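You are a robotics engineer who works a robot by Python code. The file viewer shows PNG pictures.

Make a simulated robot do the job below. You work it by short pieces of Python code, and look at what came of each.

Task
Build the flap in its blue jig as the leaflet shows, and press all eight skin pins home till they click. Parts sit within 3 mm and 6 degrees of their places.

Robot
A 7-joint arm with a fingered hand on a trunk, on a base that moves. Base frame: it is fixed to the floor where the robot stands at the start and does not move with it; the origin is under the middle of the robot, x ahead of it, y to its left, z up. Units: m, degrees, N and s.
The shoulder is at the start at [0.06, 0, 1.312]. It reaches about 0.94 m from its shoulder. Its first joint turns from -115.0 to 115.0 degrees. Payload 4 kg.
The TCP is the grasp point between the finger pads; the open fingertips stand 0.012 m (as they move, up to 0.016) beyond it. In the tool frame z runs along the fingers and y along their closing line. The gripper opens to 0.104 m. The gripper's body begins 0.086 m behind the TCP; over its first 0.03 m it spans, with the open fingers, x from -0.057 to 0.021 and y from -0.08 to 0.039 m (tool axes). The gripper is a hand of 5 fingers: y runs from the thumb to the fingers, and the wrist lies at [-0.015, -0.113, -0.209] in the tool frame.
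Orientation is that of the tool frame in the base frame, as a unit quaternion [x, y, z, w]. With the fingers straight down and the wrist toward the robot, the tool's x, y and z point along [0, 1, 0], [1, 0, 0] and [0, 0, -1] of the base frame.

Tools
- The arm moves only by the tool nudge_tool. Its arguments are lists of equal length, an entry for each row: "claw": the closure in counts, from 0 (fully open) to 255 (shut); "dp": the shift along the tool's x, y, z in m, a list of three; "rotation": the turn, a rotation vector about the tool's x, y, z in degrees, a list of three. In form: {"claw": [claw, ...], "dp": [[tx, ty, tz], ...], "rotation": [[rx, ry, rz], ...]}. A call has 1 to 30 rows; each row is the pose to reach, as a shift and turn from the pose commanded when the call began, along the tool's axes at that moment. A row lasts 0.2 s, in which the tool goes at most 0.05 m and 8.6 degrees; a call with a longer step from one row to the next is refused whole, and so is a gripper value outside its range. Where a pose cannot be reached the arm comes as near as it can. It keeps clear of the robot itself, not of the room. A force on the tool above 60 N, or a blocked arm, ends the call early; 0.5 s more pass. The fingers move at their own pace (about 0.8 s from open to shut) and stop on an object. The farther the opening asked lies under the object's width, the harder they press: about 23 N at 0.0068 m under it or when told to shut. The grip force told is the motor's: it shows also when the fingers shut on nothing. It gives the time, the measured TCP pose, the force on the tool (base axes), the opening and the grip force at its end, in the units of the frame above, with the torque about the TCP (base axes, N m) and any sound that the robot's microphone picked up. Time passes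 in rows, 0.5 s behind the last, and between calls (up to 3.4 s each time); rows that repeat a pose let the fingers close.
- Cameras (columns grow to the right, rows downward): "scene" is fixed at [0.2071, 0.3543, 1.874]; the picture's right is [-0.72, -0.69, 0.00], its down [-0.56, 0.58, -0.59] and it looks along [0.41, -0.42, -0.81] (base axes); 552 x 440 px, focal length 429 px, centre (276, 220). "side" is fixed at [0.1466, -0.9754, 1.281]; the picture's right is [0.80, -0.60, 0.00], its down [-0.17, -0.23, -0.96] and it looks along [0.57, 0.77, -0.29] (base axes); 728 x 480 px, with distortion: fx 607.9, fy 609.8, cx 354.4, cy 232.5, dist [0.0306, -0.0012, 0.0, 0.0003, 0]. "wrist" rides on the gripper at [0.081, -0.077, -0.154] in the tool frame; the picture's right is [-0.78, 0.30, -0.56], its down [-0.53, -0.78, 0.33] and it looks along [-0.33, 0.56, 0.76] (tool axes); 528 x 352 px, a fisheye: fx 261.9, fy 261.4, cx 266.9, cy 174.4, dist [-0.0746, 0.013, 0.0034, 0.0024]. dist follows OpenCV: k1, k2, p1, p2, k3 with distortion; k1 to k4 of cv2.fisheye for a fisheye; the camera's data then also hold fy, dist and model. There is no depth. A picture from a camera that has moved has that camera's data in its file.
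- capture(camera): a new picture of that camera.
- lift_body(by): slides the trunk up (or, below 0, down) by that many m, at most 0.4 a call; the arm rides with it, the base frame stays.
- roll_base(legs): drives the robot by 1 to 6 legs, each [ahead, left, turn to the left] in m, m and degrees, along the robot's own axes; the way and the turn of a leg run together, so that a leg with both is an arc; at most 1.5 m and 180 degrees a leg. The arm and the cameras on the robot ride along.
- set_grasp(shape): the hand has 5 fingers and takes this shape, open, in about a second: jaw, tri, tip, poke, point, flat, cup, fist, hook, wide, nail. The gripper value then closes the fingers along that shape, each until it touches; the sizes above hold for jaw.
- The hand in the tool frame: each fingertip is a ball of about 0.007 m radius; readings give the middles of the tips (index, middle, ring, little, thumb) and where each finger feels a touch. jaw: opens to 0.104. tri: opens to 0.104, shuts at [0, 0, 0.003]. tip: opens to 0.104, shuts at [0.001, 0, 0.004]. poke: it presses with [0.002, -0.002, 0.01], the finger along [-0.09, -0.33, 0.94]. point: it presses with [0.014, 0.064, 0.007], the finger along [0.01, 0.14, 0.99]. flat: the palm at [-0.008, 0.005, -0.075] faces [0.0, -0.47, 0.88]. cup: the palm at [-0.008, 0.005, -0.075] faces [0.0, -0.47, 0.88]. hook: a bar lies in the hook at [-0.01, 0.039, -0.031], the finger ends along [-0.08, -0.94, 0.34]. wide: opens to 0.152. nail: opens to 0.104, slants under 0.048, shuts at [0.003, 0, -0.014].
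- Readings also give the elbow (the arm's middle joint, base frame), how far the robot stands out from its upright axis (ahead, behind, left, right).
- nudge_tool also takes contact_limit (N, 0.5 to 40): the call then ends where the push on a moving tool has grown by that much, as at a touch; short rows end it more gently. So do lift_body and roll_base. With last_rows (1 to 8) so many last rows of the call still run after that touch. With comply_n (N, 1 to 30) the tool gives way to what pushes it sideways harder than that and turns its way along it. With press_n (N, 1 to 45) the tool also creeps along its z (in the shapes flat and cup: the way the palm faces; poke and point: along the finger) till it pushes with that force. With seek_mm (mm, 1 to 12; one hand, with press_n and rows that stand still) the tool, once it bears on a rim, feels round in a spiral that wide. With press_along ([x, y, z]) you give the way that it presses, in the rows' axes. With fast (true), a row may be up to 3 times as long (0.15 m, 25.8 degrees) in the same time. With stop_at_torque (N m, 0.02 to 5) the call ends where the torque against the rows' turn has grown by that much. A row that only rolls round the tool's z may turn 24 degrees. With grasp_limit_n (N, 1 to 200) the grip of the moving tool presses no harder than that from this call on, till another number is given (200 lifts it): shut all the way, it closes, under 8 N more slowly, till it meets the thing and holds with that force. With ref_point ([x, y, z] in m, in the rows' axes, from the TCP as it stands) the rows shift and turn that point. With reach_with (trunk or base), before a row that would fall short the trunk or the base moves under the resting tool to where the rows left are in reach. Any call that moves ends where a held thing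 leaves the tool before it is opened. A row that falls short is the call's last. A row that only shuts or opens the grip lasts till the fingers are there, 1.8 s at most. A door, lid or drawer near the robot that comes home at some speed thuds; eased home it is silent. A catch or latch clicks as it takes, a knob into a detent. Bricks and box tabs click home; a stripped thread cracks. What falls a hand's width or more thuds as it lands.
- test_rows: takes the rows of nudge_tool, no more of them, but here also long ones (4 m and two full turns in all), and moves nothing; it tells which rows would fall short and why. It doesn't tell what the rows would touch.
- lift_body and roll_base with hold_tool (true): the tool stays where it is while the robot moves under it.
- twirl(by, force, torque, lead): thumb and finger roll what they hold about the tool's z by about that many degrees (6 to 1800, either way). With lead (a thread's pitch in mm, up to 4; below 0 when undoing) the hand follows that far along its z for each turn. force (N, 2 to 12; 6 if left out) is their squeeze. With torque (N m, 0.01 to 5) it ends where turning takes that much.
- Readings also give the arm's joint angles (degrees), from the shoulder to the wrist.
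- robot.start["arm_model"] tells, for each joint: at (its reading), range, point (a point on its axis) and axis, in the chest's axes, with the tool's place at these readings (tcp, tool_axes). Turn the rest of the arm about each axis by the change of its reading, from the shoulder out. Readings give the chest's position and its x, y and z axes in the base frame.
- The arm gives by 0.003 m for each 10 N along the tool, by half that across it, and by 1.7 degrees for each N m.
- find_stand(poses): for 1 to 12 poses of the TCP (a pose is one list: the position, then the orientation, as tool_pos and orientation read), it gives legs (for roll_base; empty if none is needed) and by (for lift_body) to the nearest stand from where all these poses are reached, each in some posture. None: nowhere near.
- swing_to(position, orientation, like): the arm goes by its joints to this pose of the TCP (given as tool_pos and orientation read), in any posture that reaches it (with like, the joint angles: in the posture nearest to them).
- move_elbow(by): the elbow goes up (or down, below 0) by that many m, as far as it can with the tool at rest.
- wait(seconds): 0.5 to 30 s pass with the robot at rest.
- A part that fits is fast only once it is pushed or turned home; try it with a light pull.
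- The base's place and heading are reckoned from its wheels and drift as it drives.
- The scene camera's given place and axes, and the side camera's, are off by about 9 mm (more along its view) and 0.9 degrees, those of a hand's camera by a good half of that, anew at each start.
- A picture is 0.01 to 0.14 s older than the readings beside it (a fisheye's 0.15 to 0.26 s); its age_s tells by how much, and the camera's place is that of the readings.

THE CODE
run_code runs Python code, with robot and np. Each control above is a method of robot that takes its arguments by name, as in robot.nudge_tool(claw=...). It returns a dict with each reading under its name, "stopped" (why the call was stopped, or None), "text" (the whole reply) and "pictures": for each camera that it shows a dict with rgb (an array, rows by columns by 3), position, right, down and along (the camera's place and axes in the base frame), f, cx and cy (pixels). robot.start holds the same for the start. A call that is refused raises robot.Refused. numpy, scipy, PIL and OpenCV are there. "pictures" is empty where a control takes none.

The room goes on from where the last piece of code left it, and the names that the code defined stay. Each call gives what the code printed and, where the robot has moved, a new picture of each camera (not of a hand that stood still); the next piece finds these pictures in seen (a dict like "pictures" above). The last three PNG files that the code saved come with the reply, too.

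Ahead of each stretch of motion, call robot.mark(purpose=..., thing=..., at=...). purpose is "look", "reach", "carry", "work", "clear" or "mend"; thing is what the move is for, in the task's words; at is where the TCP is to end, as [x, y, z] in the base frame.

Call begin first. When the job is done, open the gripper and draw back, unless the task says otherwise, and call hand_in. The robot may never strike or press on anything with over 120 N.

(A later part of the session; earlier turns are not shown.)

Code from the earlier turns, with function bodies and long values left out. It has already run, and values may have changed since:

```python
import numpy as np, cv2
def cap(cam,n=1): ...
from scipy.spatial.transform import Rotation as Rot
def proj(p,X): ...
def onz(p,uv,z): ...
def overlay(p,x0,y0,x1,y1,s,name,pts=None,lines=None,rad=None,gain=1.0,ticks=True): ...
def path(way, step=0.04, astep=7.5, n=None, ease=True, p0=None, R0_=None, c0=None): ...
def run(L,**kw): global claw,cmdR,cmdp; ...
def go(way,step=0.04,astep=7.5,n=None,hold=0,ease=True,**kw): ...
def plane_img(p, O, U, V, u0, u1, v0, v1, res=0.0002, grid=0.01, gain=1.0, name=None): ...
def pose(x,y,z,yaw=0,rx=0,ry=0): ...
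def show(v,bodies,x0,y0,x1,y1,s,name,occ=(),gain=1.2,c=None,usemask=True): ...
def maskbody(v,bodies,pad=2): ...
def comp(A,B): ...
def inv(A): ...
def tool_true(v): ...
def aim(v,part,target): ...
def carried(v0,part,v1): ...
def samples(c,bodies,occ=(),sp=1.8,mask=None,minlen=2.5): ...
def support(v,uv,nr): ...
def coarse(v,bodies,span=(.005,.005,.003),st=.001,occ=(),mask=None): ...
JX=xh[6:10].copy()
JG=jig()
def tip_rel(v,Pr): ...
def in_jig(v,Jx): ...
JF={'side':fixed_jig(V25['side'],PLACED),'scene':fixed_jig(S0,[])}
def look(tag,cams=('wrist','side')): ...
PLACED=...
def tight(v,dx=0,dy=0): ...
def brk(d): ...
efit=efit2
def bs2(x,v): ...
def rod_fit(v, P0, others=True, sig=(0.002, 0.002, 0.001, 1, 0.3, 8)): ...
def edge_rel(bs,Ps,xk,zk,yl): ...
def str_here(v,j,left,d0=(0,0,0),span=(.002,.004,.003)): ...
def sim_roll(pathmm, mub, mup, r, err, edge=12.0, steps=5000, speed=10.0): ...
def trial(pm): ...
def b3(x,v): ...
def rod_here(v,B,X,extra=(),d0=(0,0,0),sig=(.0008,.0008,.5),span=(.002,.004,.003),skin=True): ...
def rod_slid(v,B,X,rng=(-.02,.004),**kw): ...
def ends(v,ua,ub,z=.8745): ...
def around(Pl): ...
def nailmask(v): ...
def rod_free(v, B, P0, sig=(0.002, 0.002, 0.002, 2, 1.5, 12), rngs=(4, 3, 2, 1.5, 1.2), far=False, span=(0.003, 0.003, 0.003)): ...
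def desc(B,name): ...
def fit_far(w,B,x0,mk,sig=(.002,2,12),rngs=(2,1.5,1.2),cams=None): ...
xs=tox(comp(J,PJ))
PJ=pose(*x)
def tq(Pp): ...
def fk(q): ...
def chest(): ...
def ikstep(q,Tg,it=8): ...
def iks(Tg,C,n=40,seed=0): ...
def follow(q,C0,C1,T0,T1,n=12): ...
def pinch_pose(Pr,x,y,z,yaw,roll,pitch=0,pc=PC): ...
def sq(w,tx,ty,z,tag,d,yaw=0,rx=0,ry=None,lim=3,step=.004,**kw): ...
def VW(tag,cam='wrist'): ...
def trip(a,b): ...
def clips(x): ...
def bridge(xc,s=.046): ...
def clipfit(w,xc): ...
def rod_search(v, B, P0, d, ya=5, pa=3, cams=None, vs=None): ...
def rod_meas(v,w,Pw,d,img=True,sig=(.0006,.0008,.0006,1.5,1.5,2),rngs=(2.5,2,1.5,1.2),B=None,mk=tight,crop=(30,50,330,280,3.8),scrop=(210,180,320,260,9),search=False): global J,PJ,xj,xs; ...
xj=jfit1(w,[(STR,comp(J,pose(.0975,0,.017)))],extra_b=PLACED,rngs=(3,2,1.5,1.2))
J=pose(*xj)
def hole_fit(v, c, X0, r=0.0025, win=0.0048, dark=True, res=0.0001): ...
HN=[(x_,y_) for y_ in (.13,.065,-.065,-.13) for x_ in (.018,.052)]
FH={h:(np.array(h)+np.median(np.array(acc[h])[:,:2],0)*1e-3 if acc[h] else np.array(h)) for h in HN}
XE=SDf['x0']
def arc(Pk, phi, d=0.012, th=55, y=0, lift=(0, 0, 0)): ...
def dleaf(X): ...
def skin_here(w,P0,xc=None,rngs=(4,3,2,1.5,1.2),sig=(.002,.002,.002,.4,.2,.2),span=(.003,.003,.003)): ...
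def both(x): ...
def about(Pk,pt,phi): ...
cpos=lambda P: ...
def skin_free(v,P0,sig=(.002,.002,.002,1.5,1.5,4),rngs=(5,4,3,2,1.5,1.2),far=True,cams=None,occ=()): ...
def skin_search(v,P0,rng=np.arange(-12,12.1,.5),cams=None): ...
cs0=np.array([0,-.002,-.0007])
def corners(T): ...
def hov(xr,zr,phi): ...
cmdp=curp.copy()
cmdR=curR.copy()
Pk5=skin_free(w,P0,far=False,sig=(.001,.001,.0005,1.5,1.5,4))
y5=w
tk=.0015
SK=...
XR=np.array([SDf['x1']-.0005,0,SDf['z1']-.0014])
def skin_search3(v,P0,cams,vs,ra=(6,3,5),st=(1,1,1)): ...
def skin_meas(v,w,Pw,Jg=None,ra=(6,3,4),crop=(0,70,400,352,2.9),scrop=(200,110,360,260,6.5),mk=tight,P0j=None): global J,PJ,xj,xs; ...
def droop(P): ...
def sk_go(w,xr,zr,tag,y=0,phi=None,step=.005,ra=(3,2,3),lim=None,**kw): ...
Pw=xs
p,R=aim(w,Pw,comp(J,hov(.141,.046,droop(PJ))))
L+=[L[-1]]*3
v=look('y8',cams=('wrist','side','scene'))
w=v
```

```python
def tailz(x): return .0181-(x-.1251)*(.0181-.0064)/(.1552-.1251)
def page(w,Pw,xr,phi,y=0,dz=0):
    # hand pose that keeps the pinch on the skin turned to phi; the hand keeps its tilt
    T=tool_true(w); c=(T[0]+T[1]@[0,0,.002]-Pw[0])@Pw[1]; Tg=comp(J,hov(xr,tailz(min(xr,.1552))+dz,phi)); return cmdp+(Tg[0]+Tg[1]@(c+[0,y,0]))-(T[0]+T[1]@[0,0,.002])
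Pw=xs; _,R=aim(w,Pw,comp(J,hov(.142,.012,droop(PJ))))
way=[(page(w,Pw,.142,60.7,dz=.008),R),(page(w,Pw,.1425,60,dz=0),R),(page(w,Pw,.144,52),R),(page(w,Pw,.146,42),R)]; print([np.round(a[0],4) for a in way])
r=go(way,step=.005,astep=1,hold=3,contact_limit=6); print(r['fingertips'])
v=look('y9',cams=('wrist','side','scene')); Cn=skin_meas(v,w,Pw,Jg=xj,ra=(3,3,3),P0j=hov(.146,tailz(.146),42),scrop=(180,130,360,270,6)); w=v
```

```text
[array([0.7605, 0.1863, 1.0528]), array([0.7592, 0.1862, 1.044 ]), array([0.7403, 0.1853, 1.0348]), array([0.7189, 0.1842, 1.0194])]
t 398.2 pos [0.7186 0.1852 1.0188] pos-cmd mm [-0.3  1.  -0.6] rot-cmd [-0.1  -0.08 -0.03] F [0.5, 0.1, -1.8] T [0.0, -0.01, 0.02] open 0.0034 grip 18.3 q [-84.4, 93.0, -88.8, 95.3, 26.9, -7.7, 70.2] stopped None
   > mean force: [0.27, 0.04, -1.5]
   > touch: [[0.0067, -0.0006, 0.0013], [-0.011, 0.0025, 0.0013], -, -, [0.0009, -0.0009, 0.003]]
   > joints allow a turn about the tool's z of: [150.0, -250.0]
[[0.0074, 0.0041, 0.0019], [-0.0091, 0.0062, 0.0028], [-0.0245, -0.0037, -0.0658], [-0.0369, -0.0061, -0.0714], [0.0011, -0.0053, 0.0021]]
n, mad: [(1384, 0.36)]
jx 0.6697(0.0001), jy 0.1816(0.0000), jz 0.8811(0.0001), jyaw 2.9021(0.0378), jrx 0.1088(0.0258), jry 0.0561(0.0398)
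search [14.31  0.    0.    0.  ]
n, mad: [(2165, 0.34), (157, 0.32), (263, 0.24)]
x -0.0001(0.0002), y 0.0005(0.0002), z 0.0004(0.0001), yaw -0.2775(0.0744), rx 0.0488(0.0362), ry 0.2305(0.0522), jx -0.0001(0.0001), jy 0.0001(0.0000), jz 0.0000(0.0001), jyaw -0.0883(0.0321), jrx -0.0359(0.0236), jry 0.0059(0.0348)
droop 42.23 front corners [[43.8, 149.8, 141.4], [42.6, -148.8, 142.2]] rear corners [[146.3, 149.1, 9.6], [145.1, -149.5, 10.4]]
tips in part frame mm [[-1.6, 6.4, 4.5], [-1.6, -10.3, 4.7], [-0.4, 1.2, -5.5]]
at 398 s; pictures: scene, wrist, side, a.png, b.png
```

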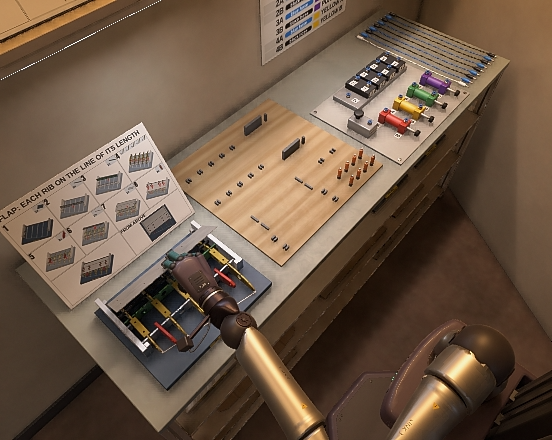

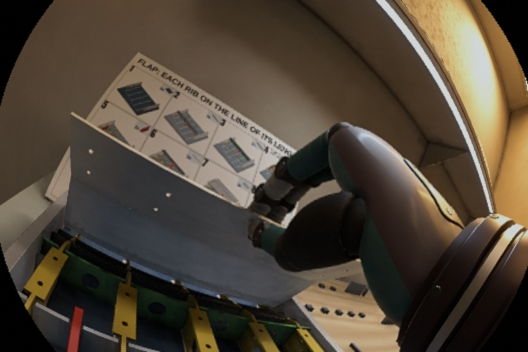

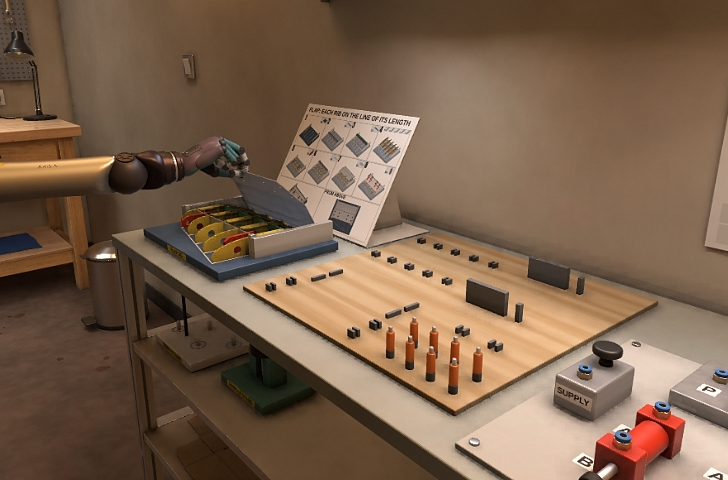

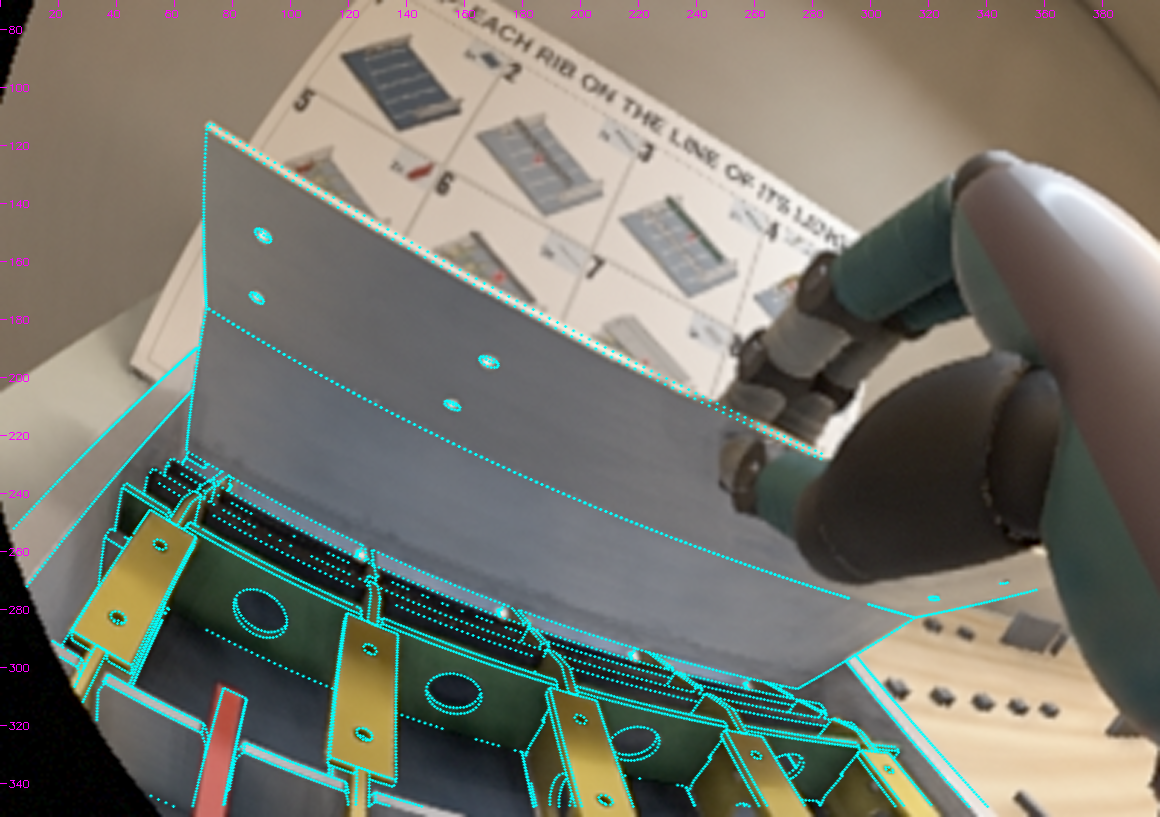

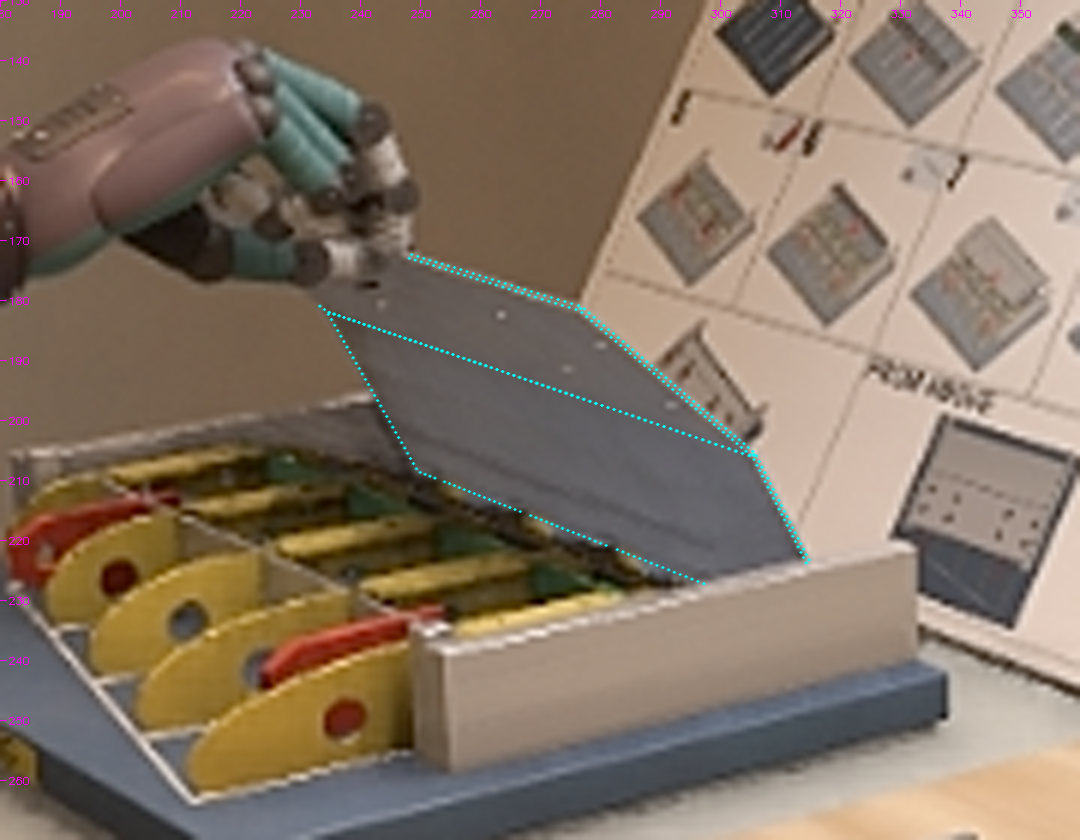

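```python
Pw=xs
way=[(page(w,Pw,xr,ph),cmdR) for xr,ph in [(.149,32),(.1525,21),(.155,10.5)]]; print([np.round(a[0],4) for a in way])
r=go(way,step=.005,hold=3,contact_limit=7,grasp_limit_n=11); print(r['fingertips'])
v=look('y10',cams=('wrist','side','scene')); Cn=skin_meas(v,w,Pw,Jg=xj,ra=(2,1,2),P0j=hov(.155,tailz(.155),10.5),scrop=(160,160,360,280,5.5),crop=(0,60,420,352,2.8)); w=v
```

```text
[array([0.7012, 0.1829, 0.9993]), array([0.6862, 0.1822, 0.9737]), array([0.6757, 0.1817, 0.9467])]
t 403.2 pos [0.6768 0.1812 0.9473] pos-cmd mm [ 1.1 -0.5  0.6] rot-cmd [-0.03 -0.15  0.01] F [-1.3, 1.1, 0.9] T [-0.07, -0.14, 0.02] open 0.0025 grip 11.5 q [-91.7, 106.2, -87.1, 100.8, 35.8, -5.9, 74.8] stopped None
   > mean force: [-1.16, 0.44, 0.25]
   > touch: [[0.0083, -0.0001, 0.0044], [-0.0119, 0.0043, 0.0088], -, -, [0.0012, -0.0037, -0.004]]
   > joints allow a turn about the tool's z of: [0.0, -90.0]
[[0.0079, 0.0053, 0.0033], [-0.0092, 0.0072, 0.0035], [-0.0245, -0.0037, -0.0658], [-0.0369, -0.0061, -0.0714], [0.0006, -0.0075, 0.0031]]
n, mad: [(1680, 0.37)]
jx 0.6700(0.0001), jy 0.1810(0.0000), jz 0.8822(0.0000), jyaw 2.4575(0.0386), jrx -0.0021(0.0191), jry -0.0518(0.0341)
search [17.14  0.    0.   -1.  ]
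n, mad: [(2217, 0.35), (138, 0.24), (355, 0.28)]
x 0.0008(0.0002), y 0.0024(0.0002), z -0.0007(0.0001), yaw 0.2065(0.0934), rx 0.1720(0.0361), ry 0.5327(0.0510), jx -0.0001(0.0001), jy -0.0000(0.0000), jz 0.0000(0.0000), jyaw -0.0302(0.0327), jrx 0.0008(0.0177), jry -0.0897(0.0314)
droop 10.03 front corners [[-1.3, 151.6, 64.3], [-0.4, -147.0, 63.3]] rear corners [[155.7, 152.3, 7.4], [156.6, -146.3, 6.3]]
tips in part frame mm [[1.0, 3.3, 5.6], [0.4, -13.9, 5.8], [-5.2, -2.5, -6.5]]
at 403 s; pictures: scene, wrist, side, a.png, b.png
```

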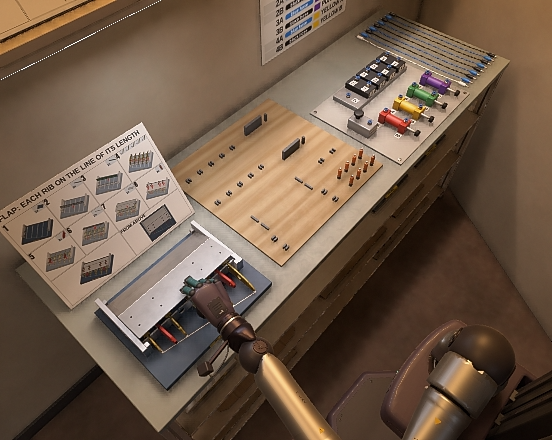

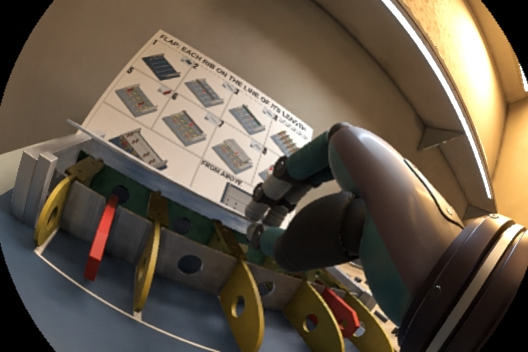

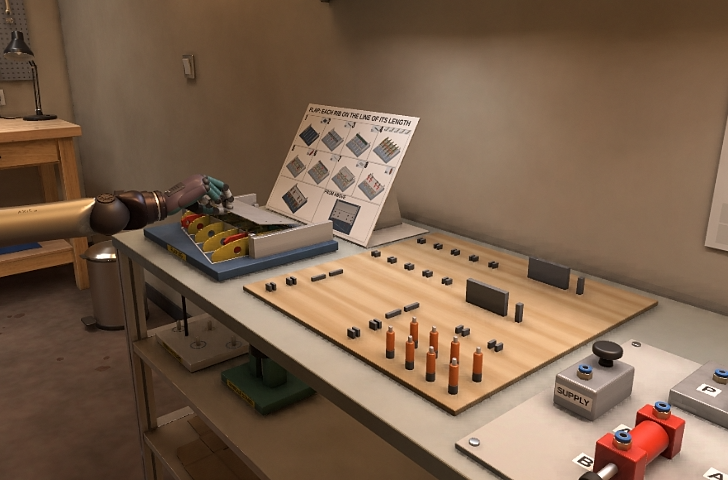

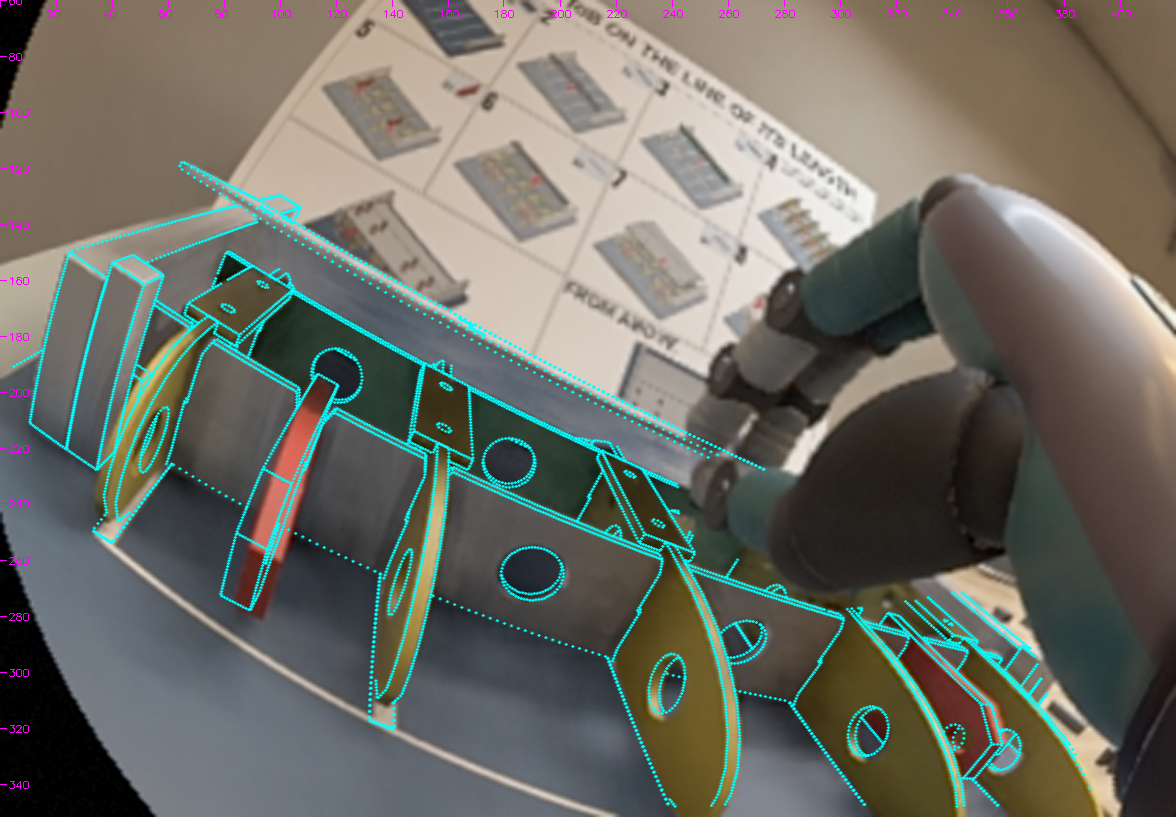

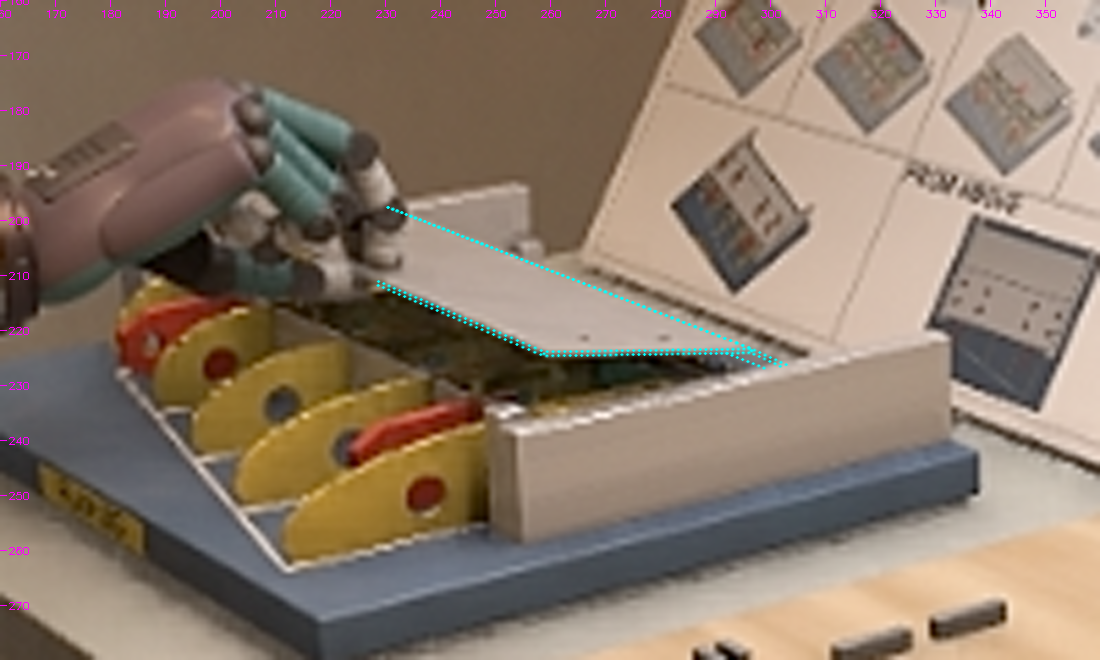

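```python
Pw=xs
p=page(w,Pw,.1555,5.2,y=0); print(np.round((p-cmdp)*1e3,1))
r=go([(cmdp+(p-cmdp)*[.3,1,.3],cmdR),(p,cmdR)],step=.003,hold=3,contact_limit=6); print(r['fingertips'])
v=look('y11',cams=('wrist','side','scene')); Cn=skin_meas(v,w,Pw,Jg=xj,ra=(2,1,2),P0j=hov(.1555,tailz(.1552),5.2),scrop=(200,180,340,270,8),crop=(0,90,300,300,3.9)); w=v
show(w['far'][1],[(SK,PJ)],85,215,260,365,6.5,'c.png',c=in_jig(w['far'][1],JF['scene']),gain=1.2)
```

```text
[ -4.8  -2.6 -13.3]
t 405.9 pos [0.6718 0.1801 0.9337] pos-cmd mm [0.9 0.9 0.3] rot-cmd [-0.11 -0.22 -0.03] F [-0.9, 2.4, 1.5] T [-0.08, -0.21, 0.0] open 0.0033 grip 11.0 q [-92.7, 106.9, -84.8, 101.1, 52.5, -7.0, 59.1] stopped None
   > mean force: [-0.46, 3.05, 0.47]
   > touch: [[0.0078, 0.0017, 0.0046], [-0.0126, 0.0058, 0.0111], -, -, [0.0008, -0.0054, -0.0037]]
   > joints allow a turn about the tool's z of: [0.0, -170.0]
[[0.0078, 0.0063, 0.0029], [-0.0086, 0.0082, 0.0023], [-0.0245, -0.0037, -0.0658], [-0.0369, -0.0061, -0.0714], [0.0006, -0.0075, 0.0031]]
n, mad: [(1238, 0.41)]
jx 0.6700(0.0001), jy 0.1823(0.0000), jz 0.8820(0.0000), jyaw 2.2543(0.0404), jrx 0.0007(0.0206), jry -0.1927(0.0438)
search [16.49  1.    0.5   0.  ]
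n, mad: [(1762, 0.37), (185, 0.55), (353, 0.23)]
x -0.0005(0.0002), y 0.0016(0.0002), z 0.0006(0.0001), yaw -0.5317(0.0897), rx -0.2839(0.0405), ry 0.1044(0.0510), jx 0.0000(0.0001), jy -0.0000(0.0000), jz 0.0000(0.0000), jyaw -0.0310(0.0364), jrx -0.0036(0.0183), jry -0.0782(0.0330)
droop 5.3 front corners [[-7.5, 150.8, 51.0], [-4.9, -147.8, 50.1]] rear corners [[153.6, 152.3, 7.2], [156.2, -146.3, 6.3]]
tips in part frame mm [[2.5, 2.7, 5.7], [1.2, -13.8, 6.5], [-4.8, -2.9, -6.9]]
at 406 s; pictures: scene, wrist, side, a.png, b.png, c.png
```

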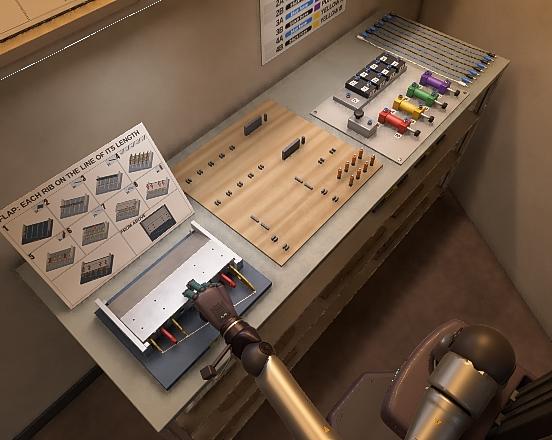

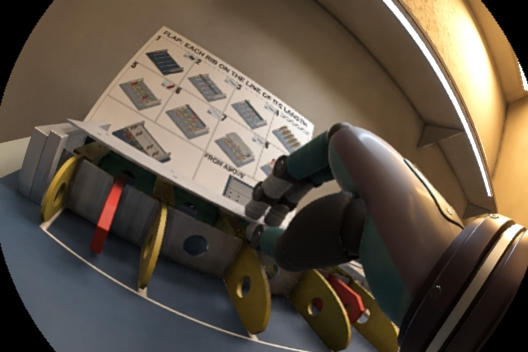

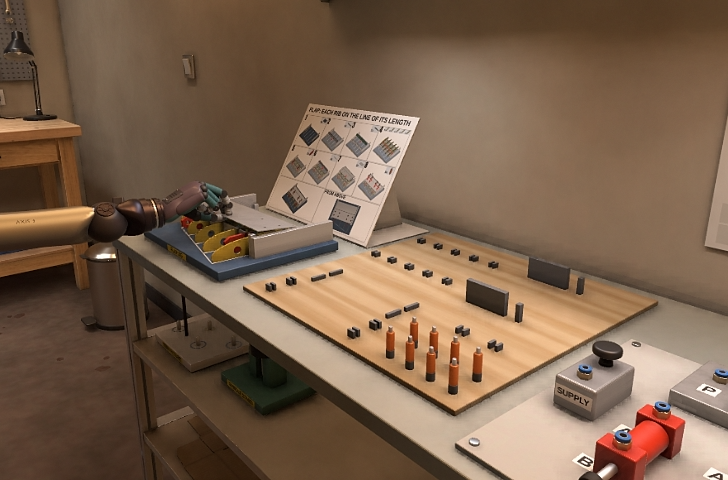

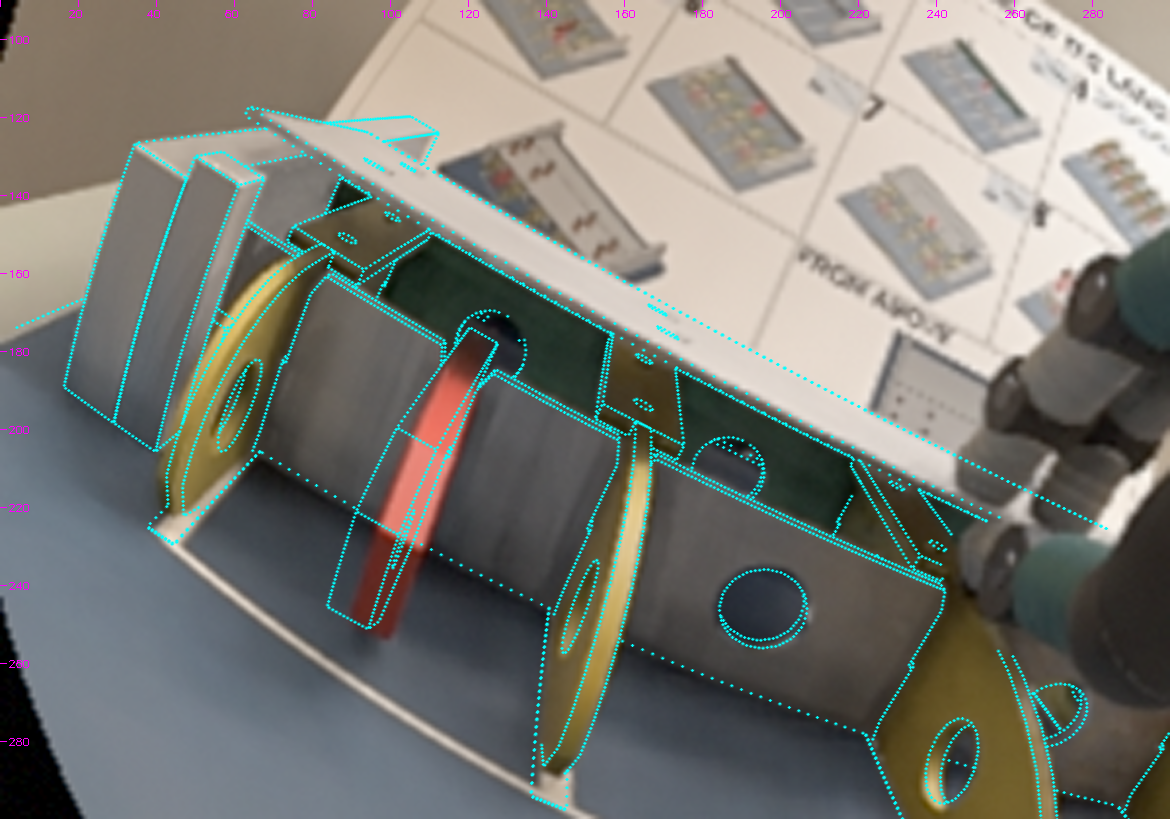

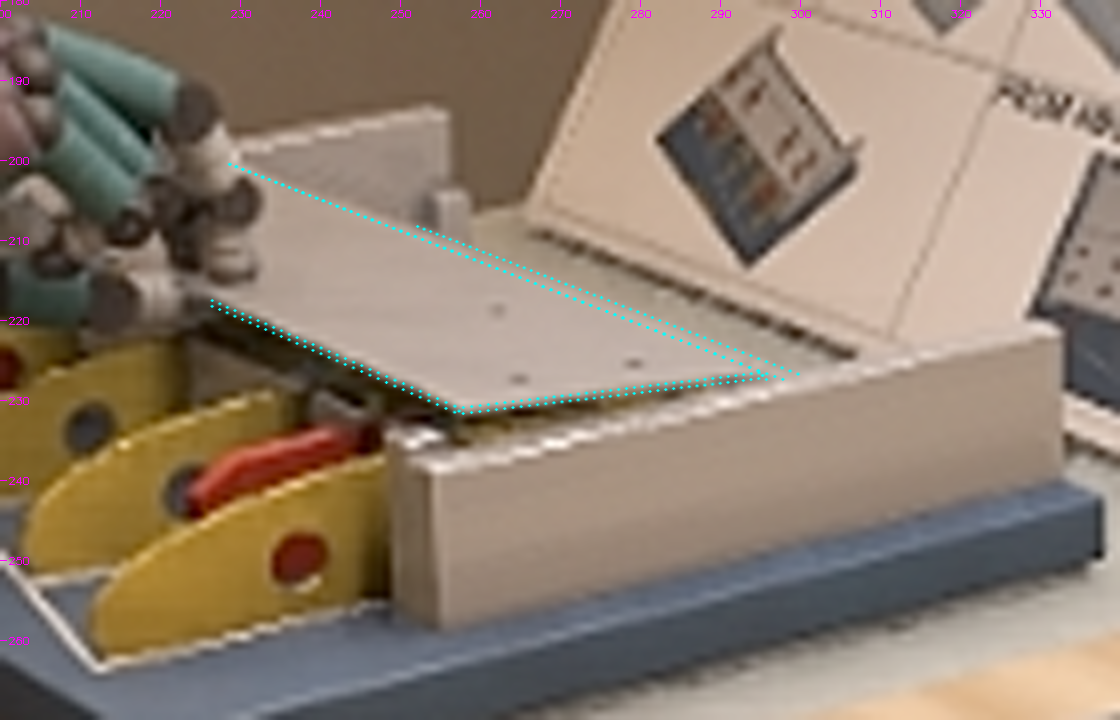

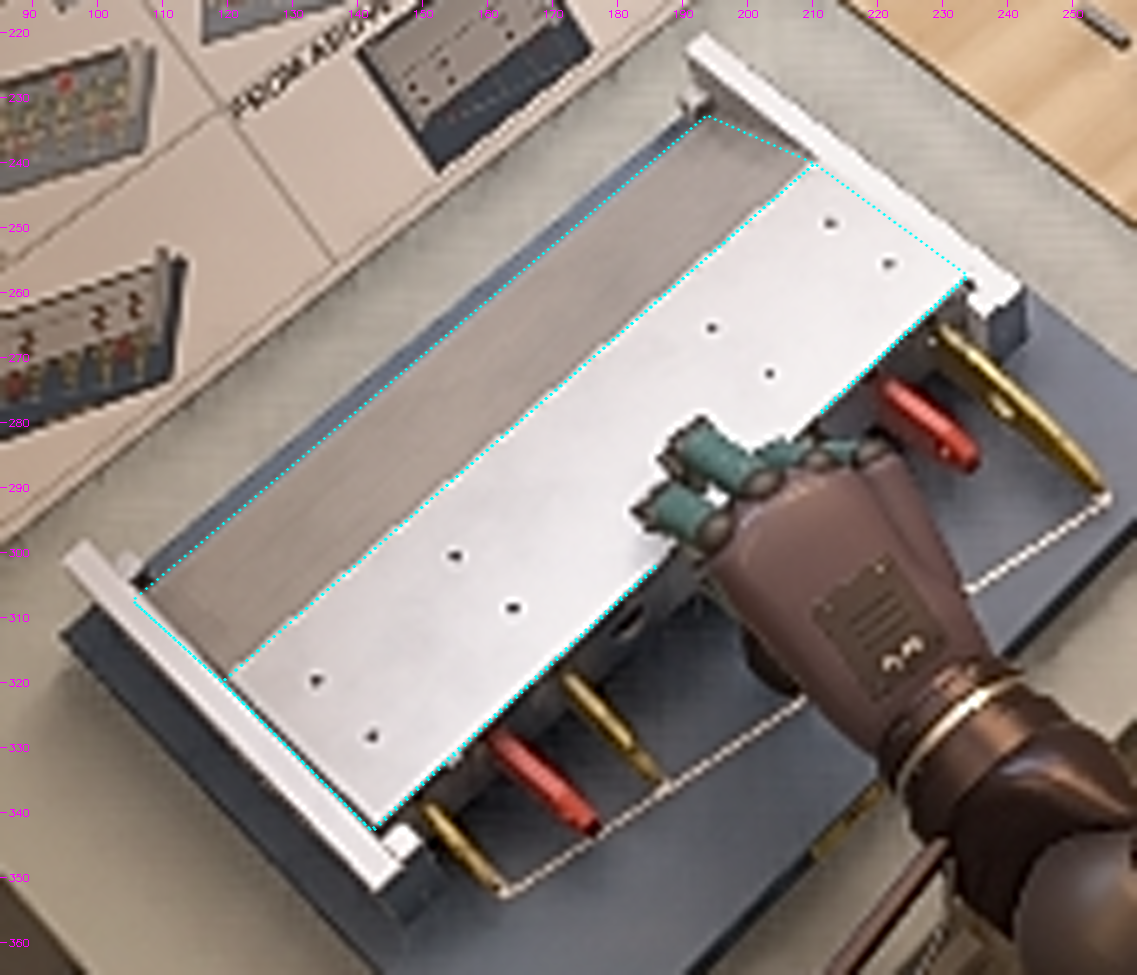

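```python
def blob(u,px,r=2.6,dark=True):
    g=u['rgb'].astype(np.float32).mean(2); px=np.array(px,float)
    for it in range(4):
        x0,y0=int(px[0]),int(px[1]); ys,xs_=np.mgrid[y0-4:y0+5,x0-4:x0+5]; P=g[ys,xs_]; d=np.hypot(xs_+.5-px[0],ys+.5-px[1])
        bg=np.median(P[(d>r*.75)&(d<r+.7)]); wt=np.clip((bg-P) if dark else (P-bg),0,None)*np.clip(r-d,0,1); wt=np.clip(wt-.12*wt.max(),0,None)
        px=np.array([(wt*(xs_+.5)).sum(),(wt*(ys+.5)).sum()])/max(wt.sum(),1e-6)
    return px
old=[VW(t,'scene') for t in ('x0','x1','x2','x3','x4','x5','x6','x7','x8')]
av=dict(old[0]); av['rgb']=np.mean([u['rgb'].astype(np.float32) for u in old],0).round().astype(np.uint8); cc=in_jig(av,JF['scene'])
FS={}
for h in HN:
    px=blob(av,proj(cc,[*FH[h],.0363])[0],r=2.0); FS[h]=onz(cc,px,.0363)[:2]-FH[h]
print('flange bias mm',np.round(np.array(list(FS.values()))*1e3,2).tolist()); bias=np.median(list(FS.values()),0)
def skin_holes(PJ,n=6):
    u=cap('scene',n); u['cam']='scene'; out=[]
    for h in HN:
        X=PJ[0]+PJ[1]@[*h,0]; px=blob(u,proj(cc,X)[0]); out.append(onz(cc,px,X[2])[:2]-bias-X[:2])
    return np.array(out),u
o,u=skin_holes(PJ); print(np.round(o*1e3,2).tolist(),np.round(np.median(o,0)*1e3,2)); print('fit y at the holes',[round((PJ[0]+PJ[1]@[x_,0,0])[1]*1e3,2) for x_ in (.018,.052)])
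im=plane_img(in_jig(u,JF['scene']),[0,0,.043],[0,-1,0],[1,0,0],-.175,.175,-.04,.18,res=.0003,name='a.png')
overlay(w,40,100,130,170,12,'b.png',gain=1.2)
```

```text
flange bias mm [[0.0, 0.68], [0.33, 0.29], [0.65, 0.2], [0.79, 0.1], [0.33, -0.34], [0.43, -0.2], [0.56, 0.04], [0.38, -0.45]]
[[-0.05, -3.06], [-0.44, -3.5], [-0.27, -3.5], [-0.17, -3.43], [-0.26, -3.11], [-0.54, -3.12], [0.11, -3.58], [-0.81, -2.67]] [-0.26 -3.28]
fit y at the holes [np.float64(1.75), np.float64(2.05)]
at 406 s; pictures: a.png, b.png
```

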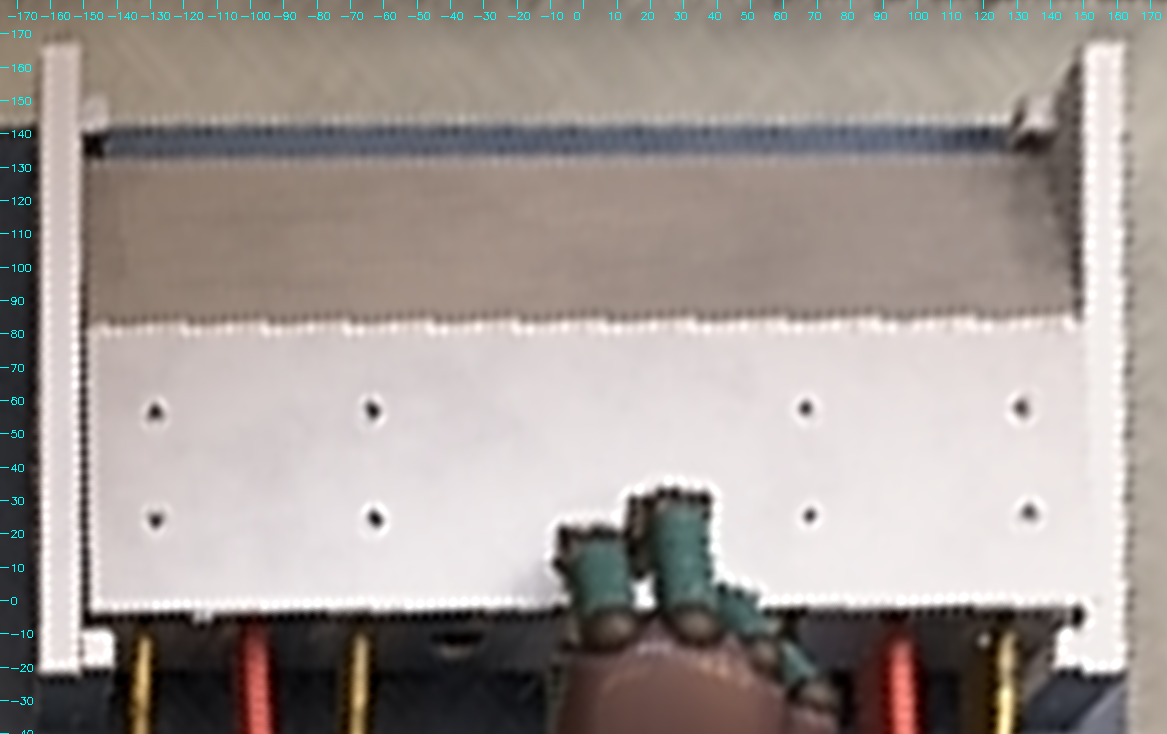

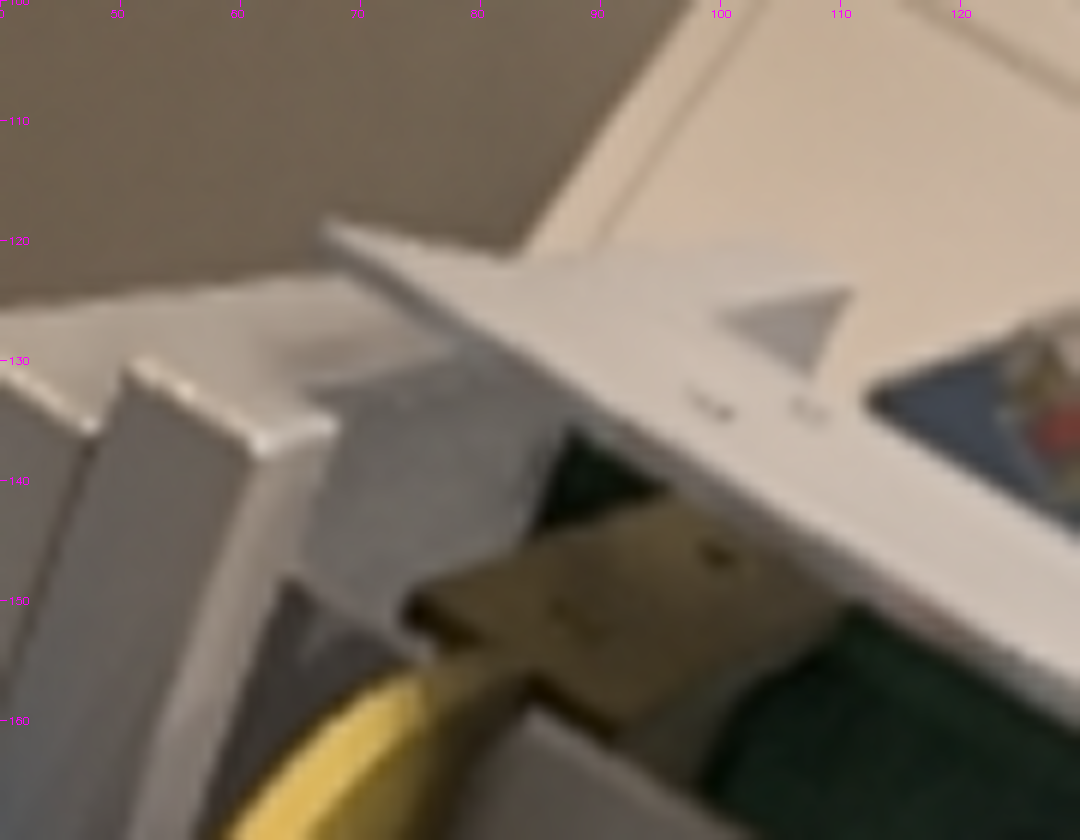

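```python
ex,ey=J[1][:,0],J[1][:,1]; p0=cmdp+ey*.0019
run([(cmdp+ey*.001,cmdR,255),(p0,cmdR,255),(p0,cmdR,255),(p0,cmdR,255)])
o,u=skin_holes(PJ); print('holes y',np.round(o[:,1]*1e3+1.9,2),'x',np.round(o[:,0]*1e3,2))
```

```text
t 406.9 pos [0.6717 0.1803 0.9333] pos-cmd mm [ 0.9 -0.8 -0.1] rot-cmd [-0.14 -0.18 -0.14] F [-0.2, 0.4, 0.3] T [-0.09, -0.17, 0.0] open 0.0027 grip 11.2 q [-92.8, 107.2, -85.0, 101.0, 52.7, -6.5, 59.1] stopped None
   > mean force: [0.37, 1.49, 0.47]
   > touch: [[0.0079, 0.0011, 0.0052], [-0.013, 0.0061, 0.0104], -, -, [0.001, -0.0049, -0.0042]]
   > joints allow a turn about the tool's z of: [0.0, -170.0]
holes y [-1.16 -1.37 -1.06 -1.05 -1.69 -1.53 -0.8  -0.6 ] x [-0.05 -0.59 -0.59 -0.29 -0.79 -0.89 -0.76 -0.81]
at 407 s; pictures: scene, wrist, side
```

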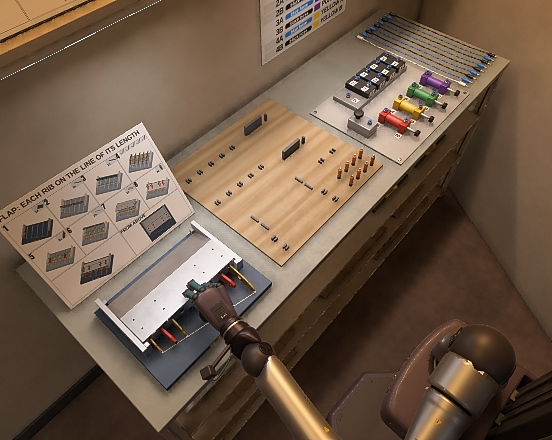

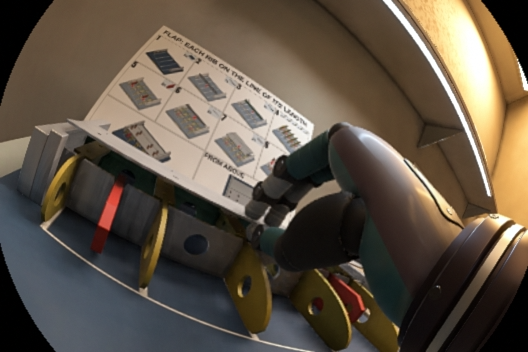

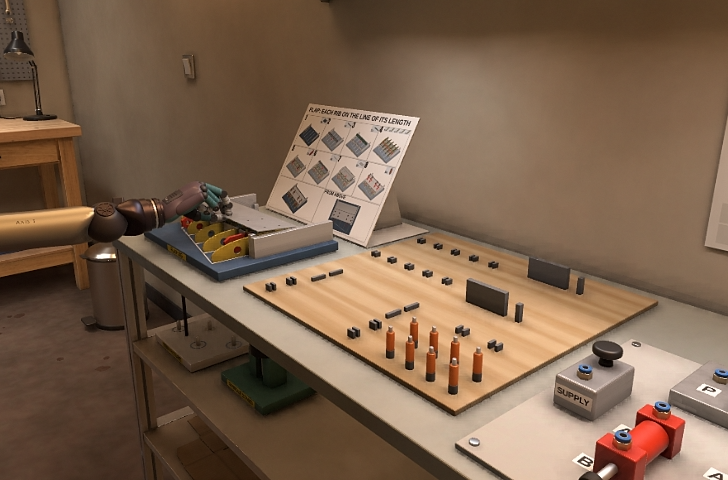

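```python
p0=cmdp+ey*.0016
run([(p0,cmdR,255)]*3)
o,u=skin_holes(PJ); yy=np.median(o[:,1])*1e3+1.9; print('holes y',np.round(o[:,1]*1e3+1.9,2),'x',np.round(o[:,0]*1e3,2))
if abs(yy)<.8:
    robot.mark(purpose='clear',thing='skin',at=[float(a) for a in p0-ex*.03+[0,0,.01]])
    up=np.array([0,0,1.])
    L=[(p0+up*.0005,cmdR,246),(p0+up*.0015,cmdR,236),(p0+up*.0018-ex*.001,cmdR,234)]+[(p0+up*dz-ex*dx,cmdR,234) for dx,dz in [(.003,.0016),(.005,.001),(.007,.0005),(.009,0),(.012,-.0005),(.016,-.0005),(.022,0),(.028,.003),(.028,.003),(.028,.003)]]
    r=run(L,contact_limit=8)
    w=look('y12',cams=('wrist','side','scene'))
    overlay(w,0,90,300,300,3.9,'a.png',gain=1.3); overlay(w['far'][0],200,180,340,270,8,'b.png',gain=1.2)
    o,u=skin_holes(pose(0,0,.0378)); print('holes',np.round(o*1e3,2).tolist())
    im=plane_img(in_jig(u,JF['scene']),[0,0,.039],[0,-1,0],[1,0,0],-.175,.175,-.04,.18,res=.0003,name='c.png')
```

```text
t 407.6 pos [0.6703 0.1817 0.9344] pos-cmd mm [-0.5 -1.   1. ] rot-cmd [-0.03 -0.22 -0.18] F [1.0, -0.4, 0.5] T [-0.07, -0.21, 0.0] open 0.0023 grip 11.3 q [-92.8, 107.4, -85.3, 100.8, 52.9, -6.1, 59.1] stopped None
   > mean force: [0.52, -0.21, -0.48]
   > touch: [[0.0087, 0.0025, 0.006], [-0.0124, 0.0064, 0.0111], -, -, [0.0006, -0.0053, -0.0045]]
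   > joints allow a turn about the tool's z of: [0.0, -170.0]
holes y [-0.35 -0.35 -0.09 -0.7  -0.64 -0.6  -0.02  0.06] x [ 0.25  0.39  0.17  0.13  0.14 -0.31 -0.43 -0.42]
t 411.7 pos [0.6434 0.1804 0.9381] pos-cmd mm [ 0.6 -1.2  1.9] rot-cmd [ 0.13  0.28 -0.09] F [-1.2, -0.3, 0.4] T [0.0, 0.0, -0.02] open 0.008 grip 0.0 q [-97.0, 104.2, -82.8, 105.4, 56.0, -7.6, 53.6] stopped None
   > mean force: [-0.03, -0.06, 0.28]
   > joints allow a turn about the tool's z of: [0.0, -180.0]
holes [[0.18, 0.31], [0.31, 0.19], [0.46, -0.08], [-0.03, 0.38], [0.42, 0.38], [-0.41, 0.98], [-0.26, 0.55], [-0.09, 0.62]]
at 412 s; pictures: scene, wrist, side, a.png, b.png, c.png
```

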